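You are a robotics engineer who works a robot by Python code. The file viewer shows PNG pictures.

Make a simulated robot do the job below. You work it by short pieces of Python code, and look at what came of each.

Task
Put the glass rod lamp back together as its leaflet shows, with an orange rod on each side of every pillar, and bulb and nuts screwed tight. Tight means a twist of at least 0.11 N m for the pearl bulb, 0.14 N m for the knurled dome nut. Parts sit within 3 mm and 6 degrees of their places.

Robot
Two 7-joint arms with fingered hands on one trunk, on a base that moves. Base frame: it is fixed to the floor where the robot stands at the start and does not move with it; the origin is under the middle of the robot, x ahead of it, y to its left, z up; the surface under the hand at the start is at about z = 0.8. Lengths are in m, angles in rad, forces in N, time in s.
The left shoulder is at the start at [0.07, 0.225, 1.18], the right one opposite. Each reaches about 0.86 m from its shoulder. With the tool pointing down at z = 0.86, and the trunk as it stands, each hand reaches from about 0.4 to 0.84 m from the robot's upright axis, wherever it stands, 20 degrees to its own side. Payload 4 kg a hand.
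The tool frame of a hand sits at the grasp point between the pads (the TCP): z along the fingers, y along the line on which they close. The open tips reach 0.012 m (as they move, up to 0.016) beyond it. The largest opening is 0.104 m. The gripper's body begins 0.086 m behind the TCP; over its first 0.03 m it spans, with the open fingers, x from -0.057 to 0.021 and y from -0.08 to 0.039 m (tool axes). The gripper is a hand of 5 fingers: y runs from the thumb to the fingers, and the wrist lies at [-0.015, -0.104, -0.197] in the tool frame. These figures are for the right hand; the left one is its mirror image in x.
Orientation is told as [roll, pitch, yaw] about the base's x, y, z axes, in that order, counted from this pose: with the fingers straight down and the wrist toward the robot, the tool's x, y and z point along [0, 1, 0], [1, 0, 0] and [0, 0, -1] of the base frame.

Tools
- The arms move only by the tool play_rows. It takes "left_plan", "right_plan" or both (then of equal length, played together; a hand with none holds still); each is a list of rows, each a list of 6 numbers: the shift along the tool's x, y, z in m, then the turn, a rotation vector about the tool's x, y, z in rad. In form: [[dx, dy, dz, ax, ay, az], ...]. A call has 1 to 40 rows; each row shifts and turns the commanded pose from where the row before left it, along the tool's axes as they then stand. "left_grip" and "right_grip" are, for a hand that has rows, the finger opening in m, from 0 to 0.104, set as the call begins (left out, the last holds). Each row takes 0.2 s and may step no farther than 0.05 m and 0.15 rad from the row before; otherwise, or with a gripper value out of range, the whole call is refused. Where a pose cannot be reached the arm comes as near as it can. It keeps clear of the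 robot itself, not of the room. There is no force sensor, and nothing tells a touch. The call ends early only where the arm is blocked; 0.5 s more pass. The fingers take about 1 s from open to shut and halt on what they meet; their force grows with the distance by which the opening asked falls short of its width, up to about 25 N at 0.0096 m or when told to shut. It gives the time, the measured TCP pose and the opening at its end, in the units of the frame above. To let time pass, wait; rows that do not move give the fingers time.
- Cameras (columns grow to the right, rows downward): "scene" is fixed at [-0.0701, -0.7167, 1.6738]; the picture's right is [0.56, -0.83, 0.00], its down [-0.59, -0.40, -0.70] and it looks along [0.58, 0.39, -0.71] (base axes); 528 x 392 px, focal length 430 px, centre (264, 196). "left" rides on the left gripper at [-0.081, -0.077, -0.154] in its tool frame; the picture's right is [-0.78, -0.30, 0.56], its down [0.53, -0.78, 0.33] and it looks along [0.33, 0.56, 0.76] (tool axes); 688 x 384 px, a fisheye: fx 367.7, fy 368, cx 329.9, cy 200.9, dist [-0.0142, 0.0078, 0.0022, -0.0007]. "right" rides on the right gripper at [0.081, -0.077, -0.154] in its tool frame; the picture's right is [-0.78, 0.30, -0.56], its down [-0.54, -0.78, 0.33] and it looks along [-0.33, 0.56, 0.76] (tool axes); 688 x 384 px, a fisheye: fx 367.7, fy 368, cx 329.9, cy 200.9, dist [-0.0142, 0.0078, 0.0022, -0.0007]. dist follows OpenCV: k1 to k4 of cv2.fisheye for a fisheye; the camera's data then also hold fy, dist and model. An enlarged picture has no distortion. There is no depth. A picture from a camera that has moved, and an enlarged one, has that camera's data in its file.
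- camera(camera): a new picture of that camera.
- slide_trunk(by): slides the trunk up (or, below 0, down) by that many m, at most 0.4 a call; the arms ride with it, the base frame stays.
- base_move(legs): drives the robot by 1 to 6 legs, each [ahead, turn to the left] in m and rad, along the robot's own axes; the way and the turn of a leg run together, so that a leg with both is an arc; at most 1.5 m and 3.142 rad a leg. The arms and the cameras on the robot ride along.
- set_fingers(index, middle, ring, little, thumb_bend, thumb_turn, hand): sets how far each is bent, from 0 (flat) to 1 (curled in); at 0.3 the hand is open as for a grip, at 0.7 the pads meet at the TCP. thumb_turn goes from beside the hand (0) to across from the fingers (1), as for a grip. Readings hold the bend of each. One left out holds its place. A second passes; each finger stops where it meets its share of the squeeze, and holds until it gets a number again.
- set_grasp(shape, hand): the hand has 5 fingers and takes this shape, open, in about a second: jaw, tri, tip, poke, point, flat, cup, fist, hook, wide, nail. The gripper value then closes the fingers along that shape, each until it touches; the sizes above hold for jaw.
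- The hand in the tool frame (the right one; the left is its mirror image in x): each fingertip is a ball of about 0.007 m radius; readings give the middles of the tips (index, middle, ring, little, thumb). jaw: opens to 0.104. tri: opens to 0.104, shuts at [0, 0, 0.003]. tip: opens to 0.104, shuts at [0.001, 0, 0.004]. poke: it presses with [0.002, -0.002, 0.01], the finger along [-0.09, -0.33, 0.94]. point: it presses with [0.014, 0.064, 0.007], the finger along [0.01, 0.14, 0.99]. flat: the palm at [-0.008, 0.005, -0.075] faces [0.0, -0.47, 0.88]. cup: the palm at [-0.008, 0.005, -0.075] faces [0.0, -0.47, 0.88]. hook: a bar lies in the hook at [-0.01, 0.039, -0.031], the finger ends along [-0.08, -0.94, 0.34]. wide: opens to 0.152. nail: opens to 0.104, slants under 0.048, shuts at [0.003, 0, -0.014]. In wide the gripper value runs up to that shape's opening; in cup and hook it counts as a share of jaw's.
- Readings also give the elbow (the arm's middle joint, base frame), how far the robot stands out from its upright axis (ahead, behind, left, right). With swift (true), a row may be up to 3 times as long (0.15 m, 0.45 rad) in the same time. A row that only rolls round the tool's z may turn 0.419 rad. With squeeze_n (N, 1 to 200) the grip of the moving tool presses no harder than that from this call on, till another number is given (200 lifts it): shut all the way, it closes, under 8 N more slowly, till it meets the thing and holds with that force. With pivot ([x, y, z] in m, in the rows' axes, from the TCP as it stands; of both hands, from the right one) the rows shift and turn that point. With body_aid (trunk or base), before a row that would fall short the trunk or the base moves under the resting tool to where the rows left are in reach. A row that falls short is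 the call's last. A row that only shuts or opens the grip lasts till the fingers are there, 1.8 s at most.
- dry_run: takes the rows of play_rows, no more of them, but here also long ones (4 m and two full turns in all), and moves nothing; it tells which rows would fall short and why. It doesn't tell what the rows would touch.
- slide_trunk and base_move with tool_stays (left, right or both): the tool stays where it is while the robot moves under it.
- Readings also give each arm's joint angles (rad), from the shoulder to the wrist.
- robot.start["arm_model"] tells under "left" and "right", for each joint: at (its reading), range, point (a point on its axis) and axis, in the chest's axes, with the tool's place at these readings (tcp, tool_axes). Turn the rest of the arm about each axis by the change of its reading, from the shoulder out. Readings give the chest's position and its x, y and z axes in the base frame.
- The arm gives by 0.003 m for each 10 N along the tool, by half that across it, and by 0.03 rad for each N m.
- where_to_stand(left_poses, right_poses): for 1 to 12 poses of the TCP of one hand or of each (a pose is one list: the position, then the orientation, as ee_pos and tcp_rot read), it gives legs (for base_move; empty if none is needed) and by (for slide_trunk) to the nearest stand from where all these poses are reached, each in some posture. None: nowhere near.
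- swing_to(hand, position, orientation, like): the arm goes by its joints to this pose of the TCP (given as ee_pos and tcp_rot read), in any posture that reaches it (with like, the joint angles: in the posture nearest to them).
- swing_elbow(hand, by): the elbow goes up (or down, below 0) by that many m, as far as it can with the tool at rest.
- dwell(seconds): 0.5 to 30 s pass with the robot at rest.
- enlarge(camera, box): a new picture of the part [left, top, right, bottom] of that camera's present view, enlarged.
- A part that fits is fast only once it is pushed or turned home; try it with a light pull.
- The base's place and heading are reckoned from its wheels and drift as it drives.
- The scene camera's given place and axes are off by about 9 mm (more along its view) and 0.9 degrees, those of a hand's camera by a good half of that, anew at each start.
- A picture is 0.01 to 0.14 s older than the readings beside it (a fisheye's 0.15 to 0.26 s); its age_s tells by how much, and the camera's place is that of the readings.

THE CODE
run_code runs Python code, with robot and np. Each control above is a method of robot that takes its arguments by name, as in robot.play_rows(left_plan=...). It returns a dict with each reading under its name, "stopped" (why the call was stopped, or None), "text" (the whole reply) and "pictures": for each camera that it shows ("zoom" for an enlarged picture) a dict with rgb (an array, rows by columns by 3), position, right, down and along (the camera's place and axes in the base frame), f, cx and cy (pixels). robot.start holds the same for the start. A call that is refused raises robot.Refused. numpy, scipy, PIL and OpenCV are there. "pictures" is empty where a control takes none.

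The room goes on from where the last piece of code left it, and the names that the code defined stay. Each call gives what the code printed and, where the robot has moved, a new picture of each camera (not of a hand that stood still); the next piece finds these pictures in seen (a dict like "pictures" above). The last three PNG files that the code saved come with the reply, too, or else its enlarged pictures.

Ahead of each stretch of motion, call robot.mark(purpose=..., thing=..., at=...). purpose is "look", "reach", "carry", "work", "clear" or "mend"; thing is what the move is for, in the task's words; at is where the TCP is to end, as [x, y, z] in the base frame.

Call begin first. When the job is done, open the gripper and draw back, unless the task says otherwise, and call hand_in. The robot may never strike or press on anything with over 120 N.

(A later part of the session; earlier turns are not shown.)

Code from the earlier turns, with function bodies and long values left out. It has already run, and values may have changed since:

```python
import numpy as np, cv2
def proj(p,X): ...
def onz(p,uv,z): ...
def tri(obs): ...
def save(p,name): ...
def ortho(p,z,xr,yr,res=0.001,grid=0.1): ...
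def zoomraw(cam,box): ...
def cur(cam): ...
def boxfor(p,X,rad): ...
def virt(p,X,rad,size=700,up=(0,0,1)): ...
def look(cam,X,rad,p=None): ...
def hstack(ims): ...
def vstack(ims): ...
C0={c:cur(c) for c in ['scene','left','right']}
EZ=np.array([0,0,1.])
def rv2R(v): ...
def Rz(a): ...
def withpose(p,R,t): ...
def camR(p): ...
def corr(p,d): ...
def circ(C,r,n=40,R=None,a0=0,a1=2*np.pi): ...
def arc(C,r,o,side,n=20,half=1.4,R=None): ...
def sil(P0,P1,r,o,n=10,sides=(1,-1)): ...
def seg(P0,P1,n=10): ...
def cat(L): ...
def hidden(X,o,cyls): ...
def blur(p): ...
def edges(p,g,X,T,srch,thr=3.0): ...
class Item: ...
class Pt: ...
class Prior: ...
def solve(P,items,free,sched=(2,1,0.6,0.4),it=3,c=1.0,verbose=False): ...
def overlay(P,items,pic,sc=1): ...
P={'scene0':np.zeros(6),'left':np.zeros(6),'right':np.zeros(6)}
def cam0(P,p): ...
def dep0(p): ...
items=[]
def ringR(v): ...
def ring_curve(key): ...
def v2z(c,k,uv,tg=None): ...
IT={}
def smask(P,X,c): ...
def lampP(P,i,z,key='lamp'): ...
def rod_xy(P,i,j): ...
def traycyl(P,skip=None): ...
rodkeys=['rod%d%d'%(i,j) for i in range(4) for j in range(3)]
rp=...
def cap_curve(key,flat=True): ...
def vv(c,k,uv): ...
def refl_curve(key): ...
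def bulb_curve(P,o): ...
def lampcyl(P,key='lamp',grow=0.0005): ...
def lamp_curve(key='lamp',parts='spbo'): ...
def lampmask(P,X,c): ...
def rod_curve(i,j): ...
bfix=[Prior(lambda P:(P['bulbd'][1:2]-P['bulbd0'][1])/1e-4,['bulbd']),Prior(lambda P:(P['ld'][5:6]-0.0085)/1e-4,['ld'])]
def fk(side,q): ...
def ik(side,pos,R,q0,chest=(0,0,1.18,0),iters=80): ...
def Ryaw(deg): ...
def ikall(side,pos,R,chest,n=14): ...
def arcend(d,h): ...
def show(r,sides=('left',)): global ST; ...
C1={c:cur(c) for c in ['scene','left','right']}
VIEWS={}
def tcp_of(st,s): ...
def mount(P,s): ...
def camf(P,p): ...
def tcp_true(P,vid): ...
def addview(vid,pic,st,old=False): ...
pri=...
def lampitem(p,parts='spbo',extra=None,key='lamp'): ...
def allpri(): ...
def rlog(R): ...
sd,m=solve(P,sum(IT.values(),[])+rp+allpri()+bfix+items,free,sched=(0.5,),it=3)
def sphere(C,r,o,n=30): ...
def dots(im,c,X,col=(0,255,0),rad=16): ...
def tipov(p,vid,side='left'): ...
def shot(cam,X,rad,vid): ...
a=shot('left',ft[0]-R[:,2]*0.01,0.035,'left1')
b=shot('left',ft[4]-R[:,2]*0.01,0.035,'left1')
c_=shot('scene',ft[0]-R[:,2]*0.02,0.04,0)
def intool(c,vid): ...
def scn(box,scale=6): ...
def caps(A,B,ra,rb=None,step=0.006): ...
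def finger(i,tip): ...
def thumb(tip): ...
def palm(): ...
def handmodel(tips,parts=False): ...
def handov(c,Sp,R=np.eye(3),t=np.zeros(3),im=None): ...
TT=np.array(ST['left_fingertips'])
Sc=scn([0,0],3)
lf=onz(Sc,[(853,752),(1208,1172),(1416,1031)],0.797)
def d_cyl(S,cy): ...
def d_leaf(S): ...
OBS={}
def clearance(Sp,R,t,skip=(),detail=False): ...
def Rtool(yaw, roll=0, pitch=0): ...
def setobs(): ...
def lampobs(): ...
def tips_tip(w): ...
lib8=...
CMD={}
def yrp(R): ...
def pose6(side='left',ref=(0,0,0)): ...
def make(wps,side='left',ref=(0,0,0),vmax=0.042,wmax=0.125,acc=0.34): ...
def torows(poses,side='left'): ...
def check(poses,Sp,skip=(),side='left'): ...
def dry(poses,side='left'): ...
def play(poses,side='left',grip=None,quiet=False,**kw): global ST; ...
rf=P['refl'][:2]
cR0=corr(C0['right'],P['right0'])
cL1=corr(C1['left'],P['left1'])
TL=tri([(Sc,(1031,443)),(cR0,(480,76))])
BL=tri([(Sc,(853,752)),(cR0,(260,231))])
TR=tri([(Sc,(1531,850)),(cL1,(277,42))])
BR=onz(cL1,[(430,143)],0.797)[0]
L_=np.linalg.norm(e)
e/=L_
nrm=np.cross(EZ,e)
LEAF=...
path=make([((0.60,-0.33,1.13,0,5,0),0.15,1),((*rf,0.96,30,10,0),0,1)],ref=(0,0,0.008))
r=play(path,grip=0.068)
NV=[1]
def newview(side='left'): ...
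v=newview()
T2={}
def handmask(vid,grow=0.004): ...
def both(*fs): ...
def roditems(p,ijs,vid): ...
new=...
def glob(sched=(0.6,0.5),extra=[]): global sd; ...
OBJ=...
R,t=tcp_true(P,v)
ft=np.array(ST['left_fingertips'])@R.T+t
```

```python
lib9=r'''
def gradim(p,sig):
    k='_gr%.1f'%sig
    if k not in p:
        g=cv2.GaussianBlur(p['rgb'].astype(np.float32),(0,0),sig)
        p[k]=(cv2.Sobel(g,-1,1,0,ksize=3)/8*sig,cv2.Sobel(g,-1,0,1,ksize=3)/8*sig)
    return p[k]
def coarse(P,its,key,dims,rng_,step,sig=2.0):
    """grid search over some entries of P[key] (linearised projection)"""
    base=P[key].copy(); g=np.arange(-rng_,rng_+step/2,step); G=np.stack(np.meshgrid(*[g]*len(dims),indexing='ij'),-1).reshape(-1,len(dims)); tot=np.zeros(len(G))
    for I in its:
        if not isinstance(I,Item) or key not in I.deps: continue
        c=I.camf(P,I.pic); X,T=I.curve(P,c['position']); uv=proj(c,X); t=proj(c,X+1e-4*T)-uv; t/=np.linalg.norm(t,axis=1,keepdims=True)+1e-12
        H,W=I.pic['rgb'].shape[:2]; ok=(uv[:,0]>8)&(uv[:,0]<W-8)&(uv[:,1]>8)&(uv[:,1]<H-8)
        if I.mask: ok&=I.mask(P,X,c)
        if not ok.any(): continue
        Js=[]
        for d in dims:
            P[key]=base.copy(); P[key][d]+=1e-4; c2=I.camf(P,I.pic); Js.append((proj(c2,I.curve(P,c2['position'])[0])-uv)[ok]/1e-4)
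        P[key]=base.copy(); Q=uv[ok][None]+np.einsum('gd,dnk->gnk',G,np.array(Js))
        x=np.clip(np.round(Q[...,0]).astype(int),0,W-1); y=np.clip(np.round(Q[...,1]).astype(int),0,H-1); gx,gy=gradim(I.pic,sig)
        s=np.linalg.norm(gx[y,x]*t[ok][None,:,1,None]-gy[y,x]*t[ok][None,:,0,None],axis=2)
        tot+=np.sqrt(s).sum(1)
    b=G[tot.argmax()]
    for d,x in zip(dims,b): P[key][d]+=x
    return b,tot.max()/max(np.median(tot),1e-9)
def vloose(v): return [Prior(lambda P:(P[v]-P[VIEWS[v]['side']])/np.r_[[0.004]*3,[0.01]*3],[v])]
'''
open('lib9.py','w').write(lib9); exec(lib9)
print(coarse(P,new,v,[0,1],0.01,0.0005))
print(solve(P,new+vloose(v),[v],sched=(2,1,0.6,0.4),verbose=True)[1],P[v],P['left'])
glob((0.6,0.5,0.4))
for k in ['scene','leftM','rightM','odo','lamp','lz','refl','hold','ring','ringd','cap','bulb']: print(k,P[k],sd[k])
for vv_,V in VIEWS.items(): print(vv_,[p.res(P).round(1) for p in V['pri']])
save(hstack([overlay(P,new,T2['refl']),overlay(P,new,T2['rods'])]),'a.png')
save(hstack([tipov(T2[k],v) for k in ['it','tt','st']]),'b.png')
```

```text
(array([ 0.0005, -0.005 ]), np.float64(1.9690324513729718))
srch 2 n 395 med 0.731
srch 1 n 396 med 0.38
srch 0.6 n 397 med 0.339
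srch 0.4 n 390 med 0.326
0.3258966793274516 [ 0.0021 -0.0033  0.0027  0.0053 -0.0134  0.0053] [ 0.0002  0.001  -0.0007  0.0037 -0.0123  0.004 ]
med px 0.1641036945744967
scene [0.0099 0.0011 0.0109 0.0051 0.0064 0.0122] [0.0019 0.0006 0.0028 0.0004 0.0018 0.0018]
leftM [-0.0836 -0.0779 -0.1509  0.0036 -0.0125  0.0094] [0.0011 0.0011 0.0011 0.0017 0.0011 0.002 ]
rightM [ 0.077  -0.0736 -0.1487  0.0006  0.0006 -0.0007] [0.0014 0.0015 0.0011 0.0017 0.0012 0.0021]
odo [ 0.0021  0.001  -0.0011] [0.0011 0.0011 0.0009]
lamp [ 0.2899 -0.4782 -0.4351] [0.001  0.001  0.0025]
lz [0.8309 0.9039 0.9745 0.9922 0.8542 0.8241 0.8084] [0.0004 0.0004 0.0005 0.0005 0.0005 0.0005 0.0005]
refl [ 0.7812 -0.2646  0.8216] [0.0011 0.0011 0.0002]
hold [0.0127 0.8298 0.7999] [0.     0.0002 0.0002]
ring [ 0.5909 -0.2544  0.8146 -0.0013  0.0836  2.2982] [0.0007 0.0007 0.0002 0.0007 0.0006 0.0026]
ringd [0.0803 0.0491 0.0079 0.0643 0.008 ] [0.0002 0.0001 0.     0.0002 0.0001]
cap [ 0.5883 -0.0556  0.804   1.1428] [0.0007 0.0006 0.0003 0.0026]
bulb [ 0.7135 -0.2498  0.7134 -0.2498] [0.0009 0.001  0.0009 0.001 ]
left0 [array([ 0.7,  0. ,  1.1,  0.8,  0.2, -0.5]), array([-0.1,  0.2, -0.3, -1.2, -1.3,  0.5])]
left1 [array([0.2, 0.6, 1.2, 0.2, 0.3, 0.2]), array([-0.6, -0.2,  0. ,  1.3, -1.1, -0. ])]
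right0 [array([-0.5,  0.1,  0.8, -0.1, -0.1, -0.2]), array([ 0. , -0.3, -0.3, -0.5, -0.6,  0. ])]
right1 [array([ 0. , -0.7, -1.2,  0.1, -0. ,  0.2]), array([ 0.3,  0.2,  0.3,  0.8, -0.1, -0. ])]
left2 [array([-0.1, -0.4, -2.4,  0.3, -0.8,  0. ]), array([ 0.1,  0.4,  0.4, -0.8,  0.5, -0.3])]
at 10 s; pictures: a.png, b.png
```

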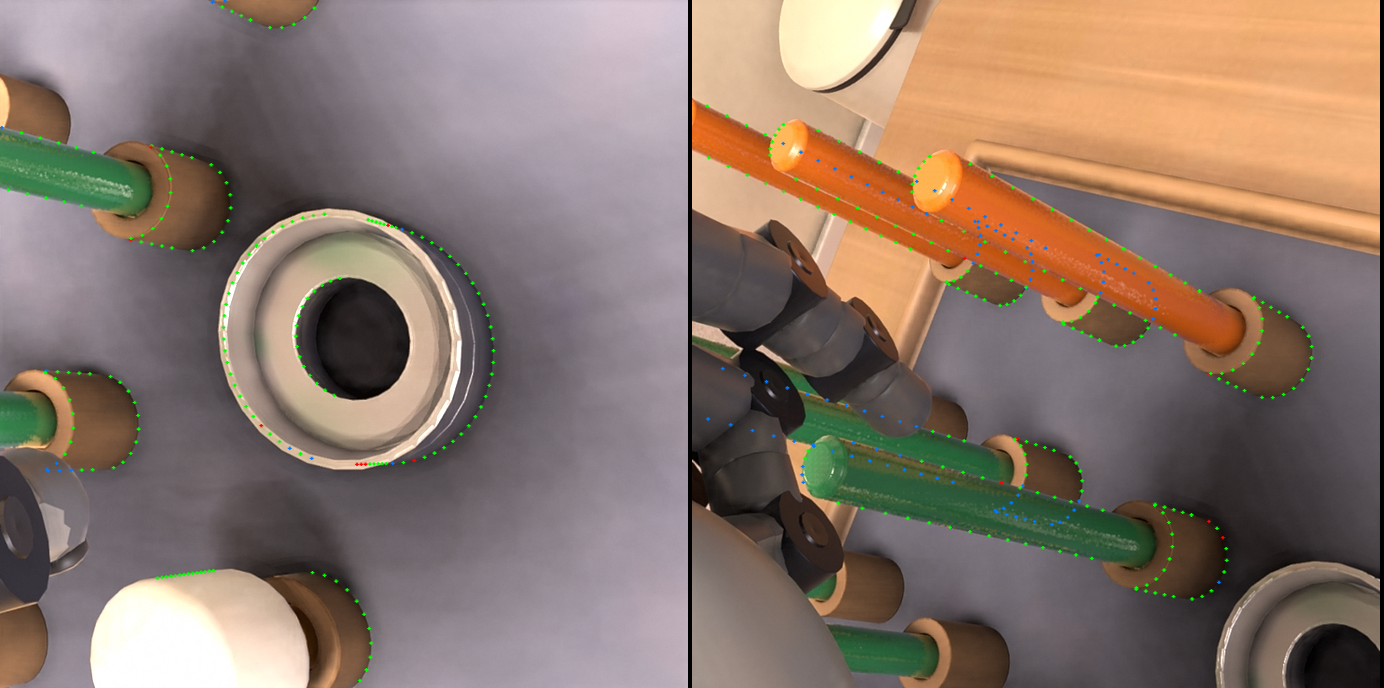

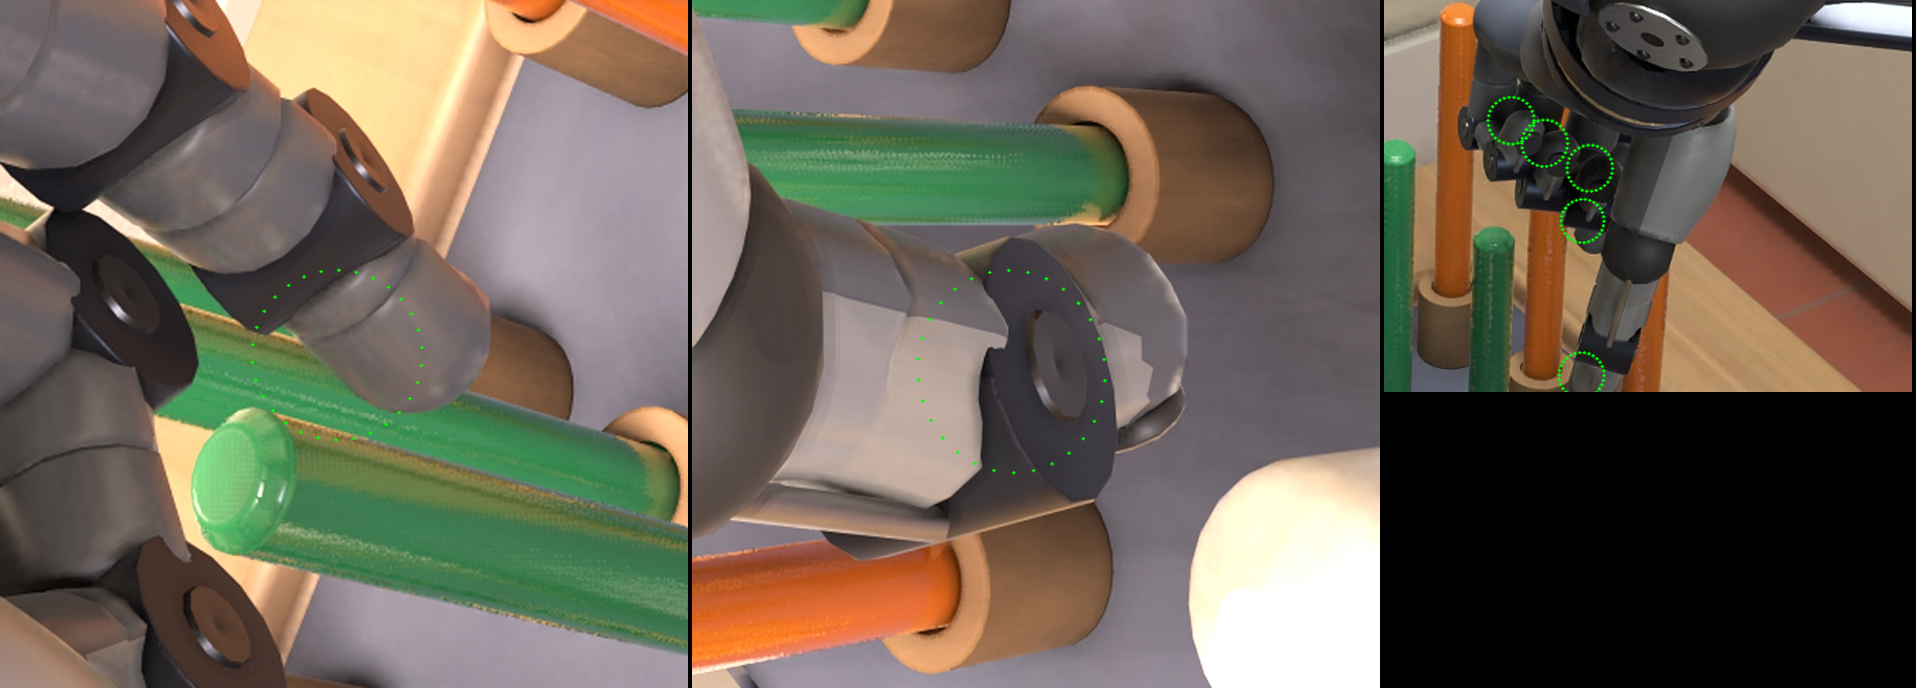

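```python
def bulb_curve2(P,o):
    v=P['bulb']; r,zt,rh=P['bulbd']; z0=P['hold'][2]; A=np.r_[v[2:],z0]; B=np.r_[v[:2],z0+0.0713]; u=(B-A)/np.linalg.norm(B-A)
    return cat([sil(B-u*0.032,B-u*0.008,r,o,14),arc(A,rh,o,'near',12,1.4)])
for I in sum(IT.values(),[]):
    if I.curve is bulb_curve: I.curve=bulb_curve2; I.deps.add('hold')
bulb_curve=bulb_curve2
glob((0.6,0.5,0.4))
def rep():
    for k in ['scene','leftM','rightM','odo','lamp','lz','refl','hold','rodd','ring','ringd','cap','bulb']: print(k,P[k],sd[k])
    for vv_,V in VIEWS.items(): print(vv_,[p.res(P).round(1) for p in V['pri']])
rep()
save(hstack([tipov(T2[k],v) for k in ['it','tt','st']]),'b.png')
save(vstack([hstack([tipov(p,'left1') for p in (a,b)]),hstack([tipov(p,'left1') for p in (c_,d_)])]) if 'd_' in dir() else hstack([tipov(p,'left1') for p in (a,b,c_)]),'a.png')
```

```text
med px 0.166388588325399
scene [ 0.0096 -0.0029  0.0105  0.0051  0.0064  0.0123] [0.0019 0.0018 0.0028 0.0003 0.0018 0.0018]
leftM [-0.082  -0.078  -0.1552  0.0036 -0.0124  0.0094] [0.0013 0.0011 0.0021 0.0017 0.0011 0.002 ]
rightM [ 0.079  -0.0734 -0.1531  0.0006  0.0006 -0.0006] [0.0017 0.0015 0.0021 0.0017 0.0012 0.0021]
odo [ 0.0027 -0.0006 -0.0012] [0.0011 0.0013 0.0009]
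lamp [ 0.2908 -0.4773 -0.4352] [0.0011 0.001  0.0025]
lz [0.8366 0.9094 0.9797 0.9974 0.8598 0.8298 0.8141] [0.0024 0.0023 0.0022 0.0022 0.0024 0.0024 0.0024]
refl [ 0.7807 -0.2644  0.8271] [0.0011 0.0011 0.0023]
hold [0.0126 0.8353 0.8055] [0.     0.0023 0.0023]
rodd [0.0068 0.9553] [0.     0.0022]
ring [ 0.5909 -0.2542  0.8201 -0.0012  0.0836  2.2981] [0.0007 0.0007 0.0023 0.0007 0.0006 0.0026]
ringd [0.0801 0.049  0.0078 0.0641 0.008 ] [0.0002 0.0001 0.     0.0002 0.0001]
cap [ 0.5884 -0.0559  0.8096  1.1427] [0.0007 0.0006 0.0023 0.0026]
bulb [ 0.7131 -0.2496  0.7131 -0.2496] [0.0009 0.001  0.0009 0.001 ]
left0 [array([ 0.7,  0. ,  1.2,  0.8,  0.2, -0.5]), array([-0.1,  0.2, -0.3, -1.2, -1.3,  0.5])]
left1 [array([0.3, 0.6, 1. , 0.2, 0.4, 0.2]), array([-0.6, -0.2, -0.3,  1.3, -1.1, -0. ])]
right0 [array([-0.5,  0.1,  1.1, -0.1, -0.1, -0.2]), array([ 0. , -0.3, -0.1, -0.4, -0.7,  0.1])]
right1 [array([ 0.1, -0.6, -1.2,  0.1,  0. ,  0.2]), array([ 0.3,  0.2,  0.1,  0.8, -0.1, -0.1])]
left2 [array([-0.2, -0.4, -2.1,  0.3, -0.8, -0. ]), array([ 0. ,  0.4,  0.7, -0.8,  0.5, -0.4])]
at 10 s; pictures: b.png, a.png
```

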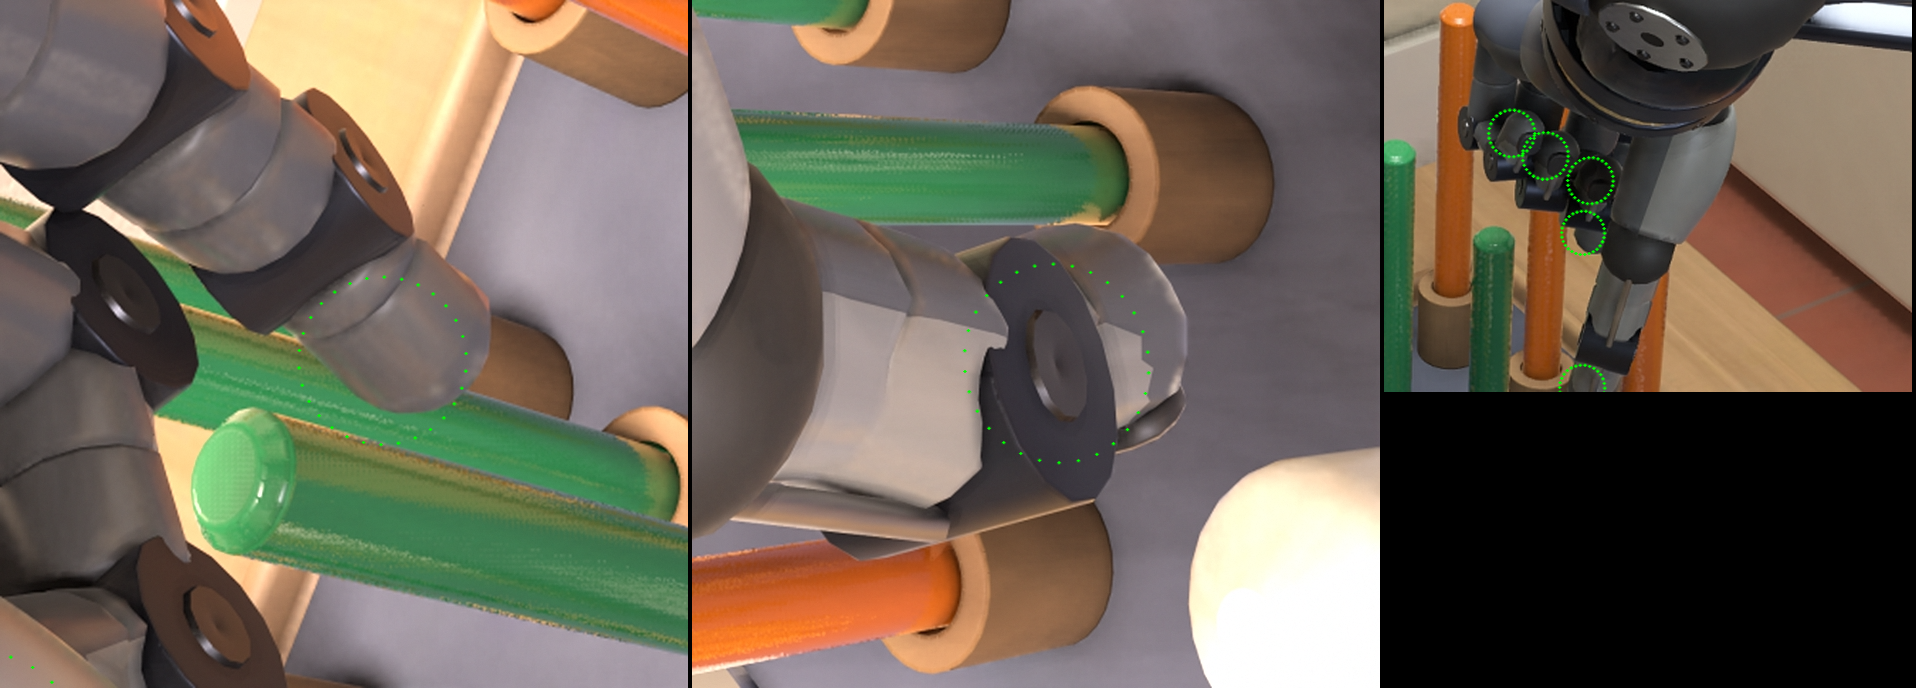

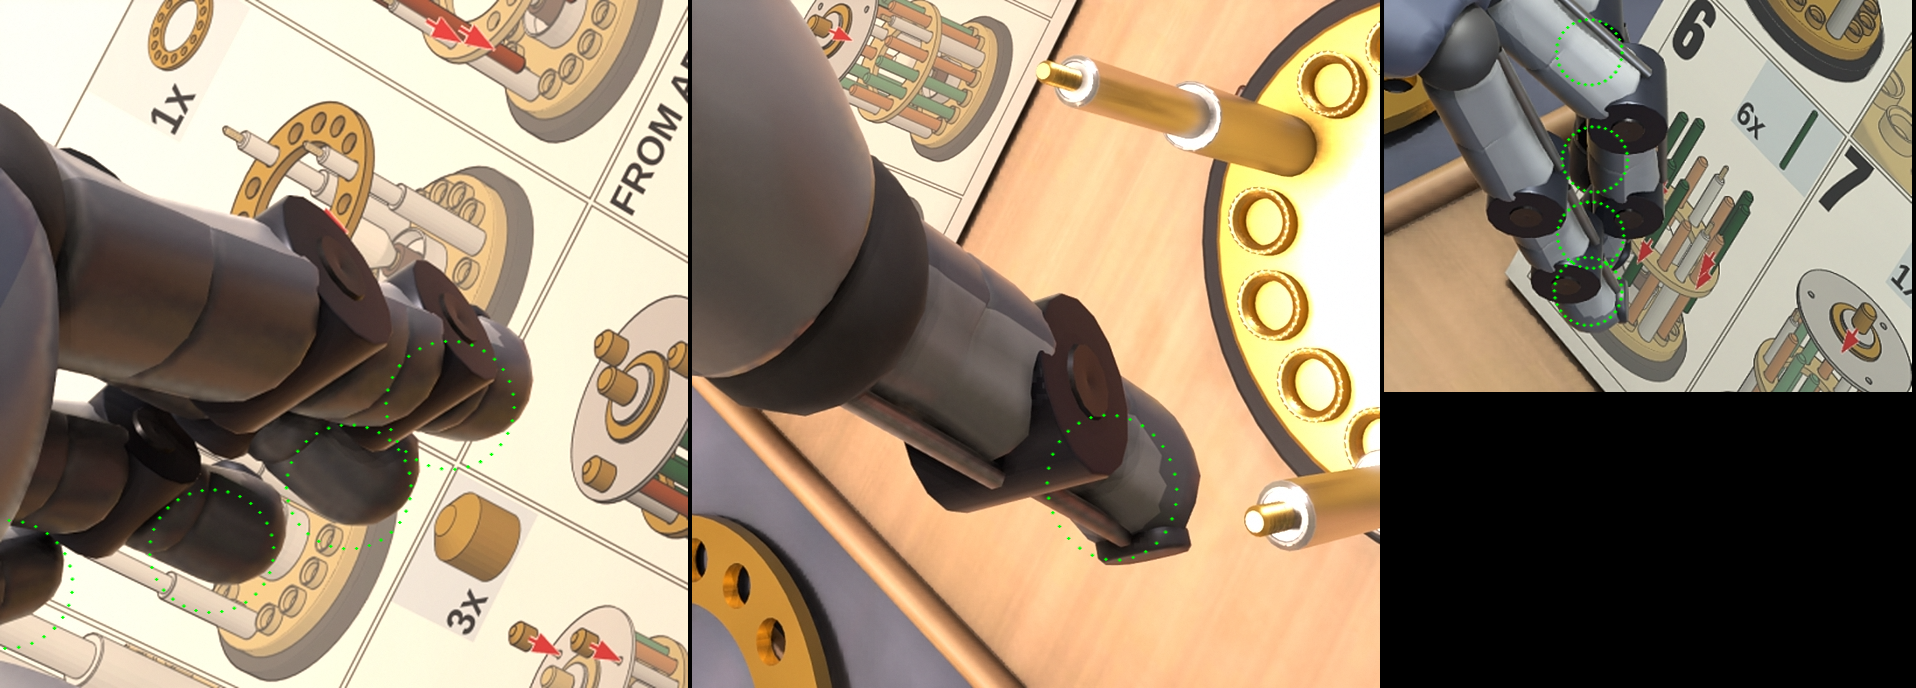

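```python
def tipitem(p,vid,k,uv,w):
    def f(P):
        R,t=tcp_true(P,vid); return t+R@VIEWS[vid]['st']['left_fingertips'][k]
    return Pt(p,camf,f,uv,[vid,'leftM',p['view']],w=w)
class PtL(Prior):
    def __init__(s,pt,sig): s.res=lambda P:pt.res(P)/sig; s.deps=pt.deps; s.w=None; s.pt=pt
TIPS=[PtL(tipitem(p,vid,k,uv,1),sg) for p,vid,k,uv,sg in [(T2['it'],'left2',0,(411,333),8),(T2['tt'],'left2',4,(400,325),12),(a,'left1',0,(469,377),6),(a,'left1',1,(357,462),6),(a,'left1',2,(225,521),6),(b,'left1',4,(441,470),10),(c_,'left1',0,(210,297),4),(T2['st'],'left2',0,(207,232),4)]]
pri+=TIPS
glob((0.5,0.4)); rep()
print([t_.pt.res(P).round(1) for t_ in TIPS])
save(hstack([tipov(T2[k],v) for k in ['it','tt','st']]),'b.png')
```

```text
med px 0.16482383916091858
scene [ 0.0092 -0.0041  0.0168  0.005   0.0052  0.0111] [0.0011 0.0006 0.0012 0.0003 0.0011 0.0011]
leftM [-0.0789 -0.0785 -0.1542  0.0025 -0.0129  0.0081] [0.0004 0.0006 0.0007 0.0012 0.0009 0.0013]
rightM [ 0.0827 -0.073  -0.1522  0.0015  0.     -0.0021] [0.0007 0.0009 0.0008 0.0013 0.001  0.0015]
odo [ 0.0031 -0.0031 -0.0013] [0.0008 0.0008 0.0009]
lamp [ 0.2921 -0.4751 -0.4334] [0.0005 0.0004 0.0016]
lz [0.8384 0.9108 0.9807 0.9983 0.8615 0.8317 0.8161] [0.0009 0.0008 0.0008 0.0008 0.0009 0.0009 0.0009]
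refl [ 0.7786 -0.2626  0.8287] [0.0005 0.0006 0.0008]
hold [0.0126 0.8368 0.8072] [0.     0.0007 0.0008]
rodd [0.0068 0.9561] [0.     0.0007]
ring [ 0.59   -0.2528  0.8218 -0.0014  0.0836  2.2999] [0.0004 0.0004 0.0008 0.0006 0.0006 0.0016]
ringd [0.0796 0.0487 0.0078 0.0637 0.0079] [0.0001 0.0001 0.     0.0001 0.0001]
cap [ 0.5871 -0.0558  0.8113  1.1444] [0.0004 0.0005 0.0008 0.0017]
bulb [ 0.7114 -0.248   0.7115 -0.2481] [0.0004 0.0006 0.0005 0.0006]
left0 [array([ 0.6,  0. ,  1.2,  0.8,  0.1, -0.4]), array([-0.1, -0.2, -0.2, -1.1, -1.4,  0.6])]
left1 [array([0.2, 0.7, 0.6, 0.2, 0.5, 0.2]), array([-1. , -0.5, -0.7,  1.2, -0.9,  0. ])]
right0 [array([-0.4,  0.3,  1.2,  0. , -0.1, -0.1]), array([ 0.1, -0.2,  0. , -0.3, -0.7,  0.1])]
right1 [array([ 0.1, -0.6, -1.4,  0.1,  0.1,  0.2]), array([ 0.2,  0.2, -0. ,  0.8,  0. , -0.1])]
left2 [array([-0.1, -0.2, -1.8,  0.4, -0.8, -0. ]), array([ 0.4,  0.4,  1.1, -0.6,  0.6, -0.4])]
[array([-8. , -4.1]), array([-12.2,  10.7]), array([-3.1,  2.8]), array([6.3, 0.4]), array([0.2, 6.1]), array([-4.7, -0.7]), array([1.3, 4.8]), array([ 0.1, -0.6])]
at 10 s; pictures: b.png
```

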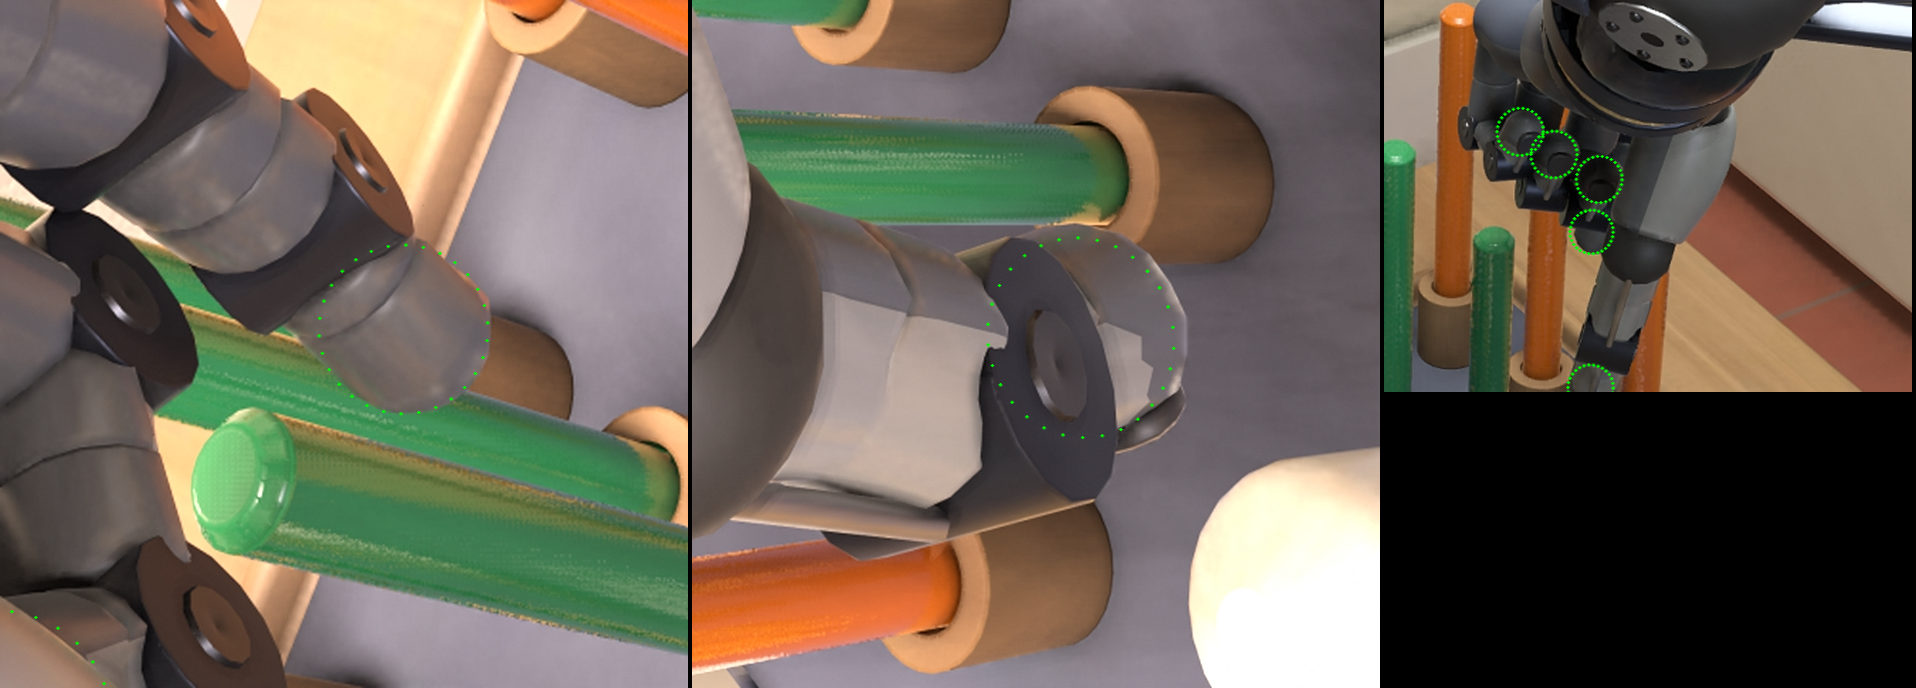

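```python
lib8=lib8.replace("""    R,t=CMD[side]; return np.r_[t+R@ref,yrp(R)]""","""    R,t=est(side); return np.r_[t+R@ref,yrp(R)]""").replace("""    R,t=CMD[side]; rows=[]
    for R2,t2 in poses:
""","""    R,t=CMD[side]; rows=[]
    for R2,t2 in map(lambda p:tocmd(p,side),poses):
""").replace("pr=CMD[side]; out=[]","pr=est(side); out=[]").replace("CMD[side]=poses[-1]; R,t=tcp_of(r,side)\n    CLOG[side].append((poses[-1],","CMD[side]=tocmd(poses[-1],side); R,t=tcp_of(r,side)\n    CLOG[side].append((CMD[side],").replace("CMD={}; CLOG={'left':[],'right':[]}","""
def est(side='left'): return ERR[side][0]@CMD[side][0],CMD[side][1]+ERR[side][1]
def tocmd(p,side): return ERR[side][0].T@p[0],p[1]-ERR[side][1]
def sync(R,t,side='left'): ERR[side]=(R@CMD[side][0].T,t-CMD[side][1])
""").replace("read-cmd","read-plan")
ERR={s:(np.eye(3),np.zeros(3)) for s in ['left','right']}
open('lib8.py','w').write(lib8); exec(lib8)
sync(*tcp_true(P,'left2')); print(ERR['left'][1],rlog(ERR['left'][0]))
GONE=set()
def setobs():
    OBS.clear(); z0=P['hold'][2]
    for i in range(4):
        for j in range(3):
            h=rod_xy(P,i,j); OBS['rod%d%d'%(i,j)]=[(*P['rod%d%d'%(i,j)][:2],0.007,z0,P['rodd'][1])]; OBS['hold%d%d'%(i,j)]=[(*h,0.013,z0,z0+0.03)]
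    OBS['bulb']=[(*P['bulb'][:2],0.0162,z0,z0+0.072)]; OBS['bulbhold']=[(*P['bulb'][:2],0.0132,z0,z0+0.017)]
    OBS['refl']=[(*P['refl'][:2],0.0283,z0,P['refl'][2])]
    OBS['ring']=[(*P['ring'][:2],0.081,z0,z0+0.022)]; OBS['cap']=[(*P['cap'][:2],0.083,z0,z0+0.004),(*P['cap'][:2],0.036,z0,z0+0.014),(*P['cap'][:2],0.011,z0,z0+0.042)]
    for k in 'ABC': OBS['nut'+k]=[(*P['pt_nut'+k][:2],0.012,z0,z0+0.023)]
    lampobs()
    for k in GONE: OBS.pop(k,None)
def traycyl(P,skip=None):
    L=[]; z0=P['hold'][2]
    for i in range(4):
        for j in range(3):
            if (i,j)!=skip:
                h=rod_xy(P,i,j); L+=[(*h,0.0135,z0,z0+0.031)]
                if 'rod%d%d'%(i,j) not in GONE: L+=[(*h,0.008,z0,z0+0.151)]
    return L
setobs()
rf=P['refl'][:2].copy(); z0=P['hold'][2]; refp=(0,-0.0005,0.0033)
path=make([((*rf,0.93,29,10,0),0.03,0.8),((*rf,z0+0.0135,29,10,0),0,0.6)],ref=refp)
Hn=handmodel(np.array(ST['left_fingertips'])); check(path,Hn,skip=('floor','refl')); print(clearance(Hn,*path[-1],detail=True))
robot.mark(purpose='reach',thing='reflector cup',at=path[-1][1].tolist())
r=play(path)
v=newview(); p1=shot('left',(*rf,0.825),0.06,v); p2=shot('scene',(*rf,0.85),0.07,v)
new=[Item(p1,camf,refl_curve('refl'),['refl','refld',v],mask=handmask(v))]+roditems(p1,[(2,2),(1,2),(3,2)],v)
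print(solve(P,new+VIEWS[v]['pri'],[v],sched=(1.5,1,0.5))[1]); R,t=tcp_true(P,v); print('refl in tool',R.T@(P['refl']-[0,0,0.008]-t))
save(hstack([overlay(P,new,p1),p2]),'a.png')
```

```text
[-0.0011 -0.0017  0.0005] [ 0.0053 -0.0028  0.0019]
rows 7 min clearance mm 9.5 rod22 row 2
[('refl', np.float64(5.7), [0.0, -42.0, -3.0]), ('floor', np.float64(6.1), [0.0, 41.0, 4.0]), ('rod22', np.float64(9.6), [28.0, 29.0, -38.0]), ('hold22', np.float64(10.8), [0.0, 41.0, 4.0])]
t 12.3 stopped None chest [0.0523, -0.0297, 1.2785]
  left [0.7795, -0.2599, 0.825] [ 9.74  0.23 28.99] w 0.0664 tip bend [0.44, 0.93, 0.95, 0.96, 0.44, 1.0] q [1.25, 0.688, -1.918, 0.833, -2.019, 1.304, -1.246] elb [0.5753, -0.0936, 1.1876]
  read-plan mm [0.2 3.  1. ] mrad [-5.9  1.3 -0.1]
0.7795572114830895
refl in tool [-0.0012 -0.0017  0.0037]
at 12 s; pictures: scene, left, a.png
```

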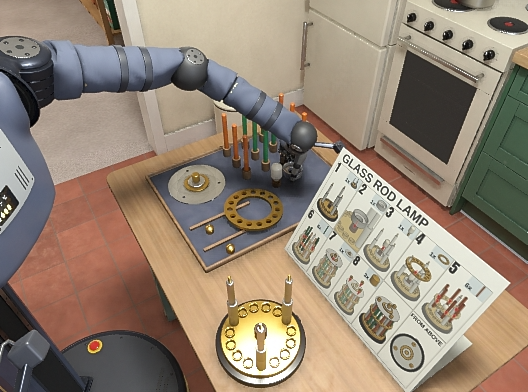

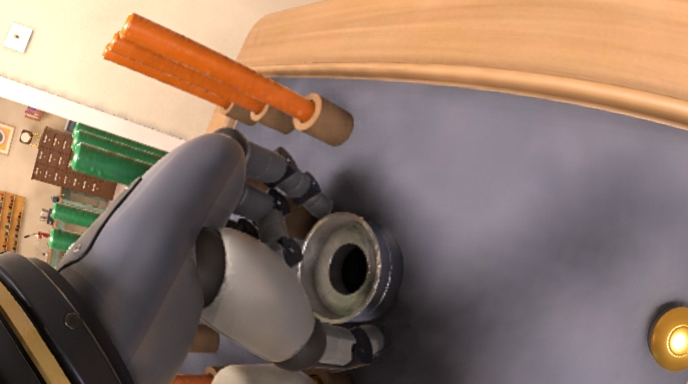

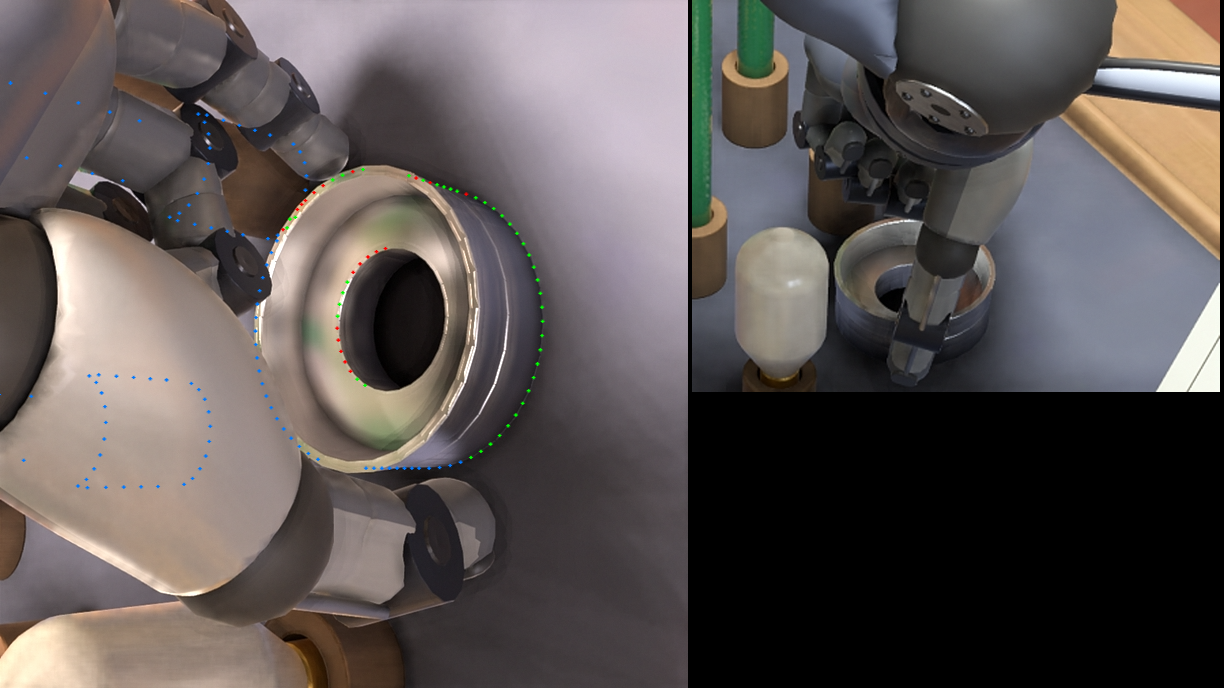

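```python
sync(*tcp_true(P,v))
def hold(grip,side='left',n=1,**kw): return play([est(side)]*n,side,grip=grip,**kw)
r=hold(0.0,squeeze_n=10); print(r['left_fingertips'])
v=newview(); p1=shot('left',(*rf,0.825),0.05,v); p2=shot('scene',(*rf,0.83),0.05,v)
save(hstack([p1,p2]),'a.png')
```

```text
t 13.4 stopped None chest [0.0522, -0.0298, 1.2784]
  left [0.7798, -0.26, 0.8255] [ 9.63  0.23 28.99] w 0.0519 tip bend [0.51, 0.94, 0.96, 0.97, 0.49, 1.0] q [1.25, 0.689, -1.92, 0.833, -2.021, 1.304, -1.246] elb [0.5753, -0.0936, 1.1876]
  read-plan mm [0.  1.2 1. ] mrad [-0.5 -0.6 -0.3]
[[0.0009, 0.0316, 0.004], [0.0095, -0.0034, -0.0482], [0.025, -0.0064, -0.0573], [0.0354, -0.008, -0.0632], [0.0004, -0.035, 0.0021]]
at 13 s; pictures: scene, left, a.png
```

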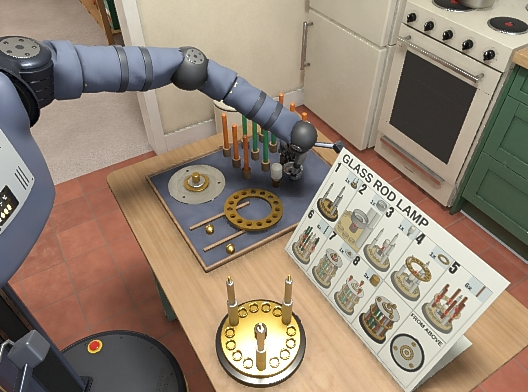

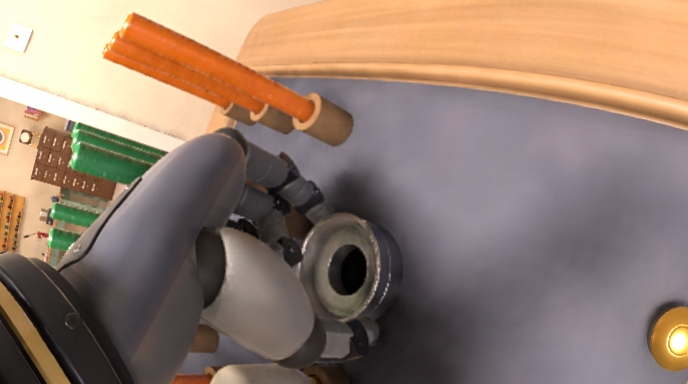

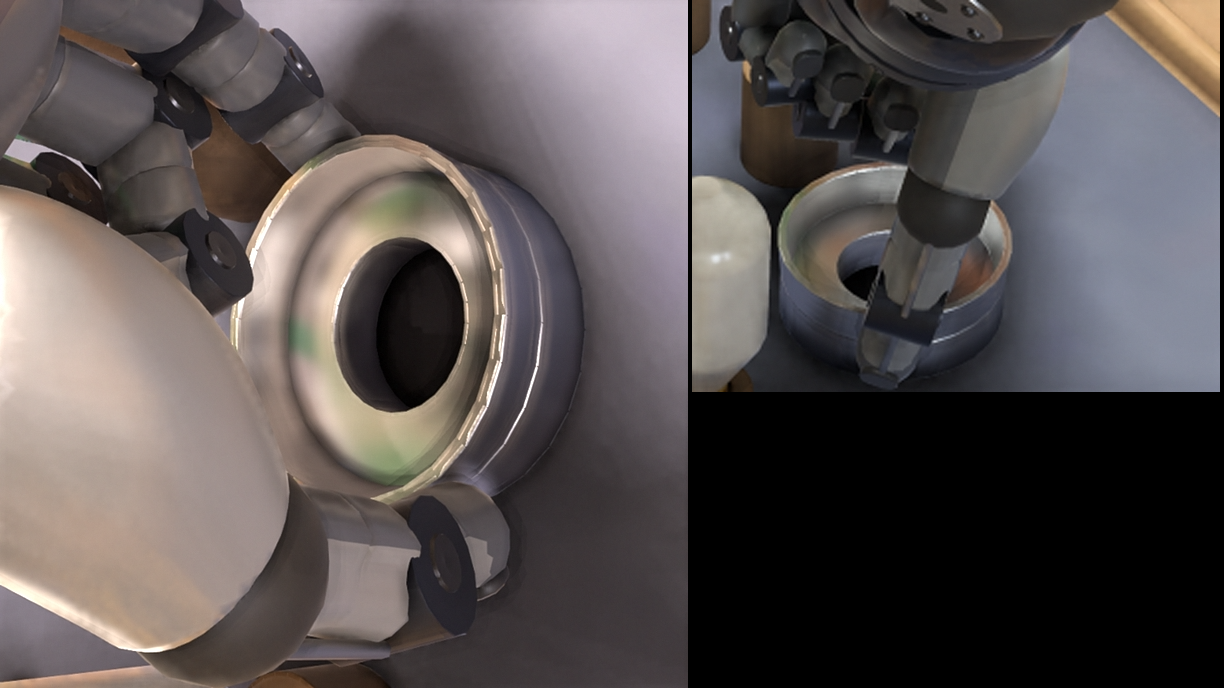

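```python
def held_refl(p,v,start):
    P['hrefl']=start.copy()
    it=[Item(p,camf,refl_curve('hrefl'),['hrefl'],mask=handmask(v,0.002))]
    return it
GONE.add('refl'); setobs()
R,t=est(); refc=R.T@(np.r_[rf,z0]-t); refc[1]=-0.0017; print('bottom centre in tool',refc)
Hn=handmodel(np.array(ST['left_fingertips']))
cupS=np.c_[circ([0,0,0],0.018,12)[0]@R+refc+R.T@[0,0,0.0105],np.full(12,0.0105)]
Hc=np.vstack([Hn,cupS]); Lx=P['lamp'][:2].copy()
for y in range(-46,-25,3):
    Rr=Rtool(y,10); print(y,[round(min(clearance(H_,Rr,np.r_[Lx,z]-Rr@refc,skip=('socket','plate','floor'))[0] for z in np.arange(P['lz'][5],1.0,0.01))*1000,1) for H_ in (Hn,handmodel(tips_tip(0.062)-[0,0,0.005]))])
path=make([((*rf,0.99,29,10,0),0.05,0.9),((0.55,-0.33,1.04,0,10,0),0.15,1),((*Lx,1.045,-37,10,0),0.035,1),((*Lx,0.925,-37,10,0),0,0.6)],ref=refc)
check(path[2:],Hc,skip=('floor',)); dry(path);
```

```text
bottom centre in tool [-0.0035 -0.0017  0.0169]
-46 [np.float64(4.7), np.float64(4.7)]
-43 [np.float64(6.3), np.float64(6.3)]
-40 [np.float64(7.0), np.float64(7.5)]
-37 [np.float64(6.6), np.float64(5.6)]
-34 [np.float64(6.3), np.float64(3.8)]
-31 [np.float64(6.3), np.float64(2.3)]
-28 [np.float64(5.0), np.float64(1.0)]
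rows 23 min clearance mm 8.8 rod22 row 0
every row is in reach
left fingertips at the last pose, as now bent (base frame): [[0.32, -0.495, 0.937], [0.291, -0.473, 0.991], [0.297, -0.46, 1.002], [0.302, -0.452, 1.011], [0.266, -0.455, 0.938]]
at 13 s; pictures: scene
```

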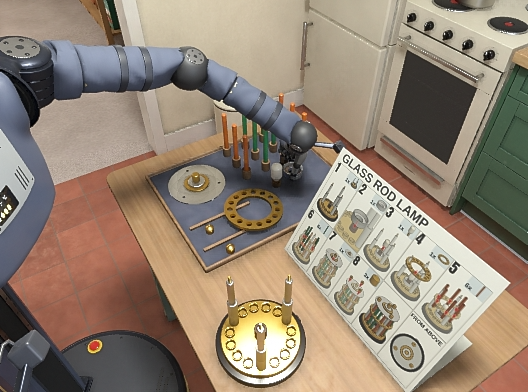

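```python
path=make([((*rf,0.99,29,10,0),0.05,0.9),((0.55,-0.33,1.04,0,10,0),0.15,1),((*Lx,1.045,-40,10,0),0.035,1),((*Lx,0.915,-40,10,0),0,0.6)],ref=refc)
check(path[2:],Hc,skip=('floor',))
robot.mark(purpose='carry',thing='reflector cup',at=(path[-1][1]-[0,0,0.083]).tolist())
r=play(path); print(r['left_fingertips'])
v=newview(); pl=shot('left',(*Lx,0.87),0.095,v); ph=shot('left',(*Lx,0.925),0.045,v); ps=shot('scene',(*Lx,0.94),0.11,v)
vr=newview('right'); pr=shot('right',(*Lx,0.94),0.11,vr)
save(hstack([pl,ps,pr]),'a.png')
```

```text
rows 23 min clearance mm 8.8 rod22 row 0
t 19.0 stopped None chest [0.0528, -0.0298, 1.2755]
  left [0.2949, -0.4764, 0.9312] [  9.97   0.23 -40.11] w 0.05 tip bend [0.51, 1.0, 1.0, 1.0, 0.5, 1.0] q [1.546, 0.009, -2.009, 1.578, -2.142, 1.539, -1.15] elb [0.4384, -0.2653, 1.2593]
  read-plan mm [ 1.2 -0.6 -1.1] mrad [ 2.2  3.4 -1.9]
[[-0.0003, 0.0307, 0.0039], [0.0092, -0.0021, -0.0594], [0.0247, -0.0037, -0.0664], [0.037, -0.0058, -0.0696], [0.0004, -0.035, 0.0021]]
at 19 s; pictures: scene, left, a.png
```

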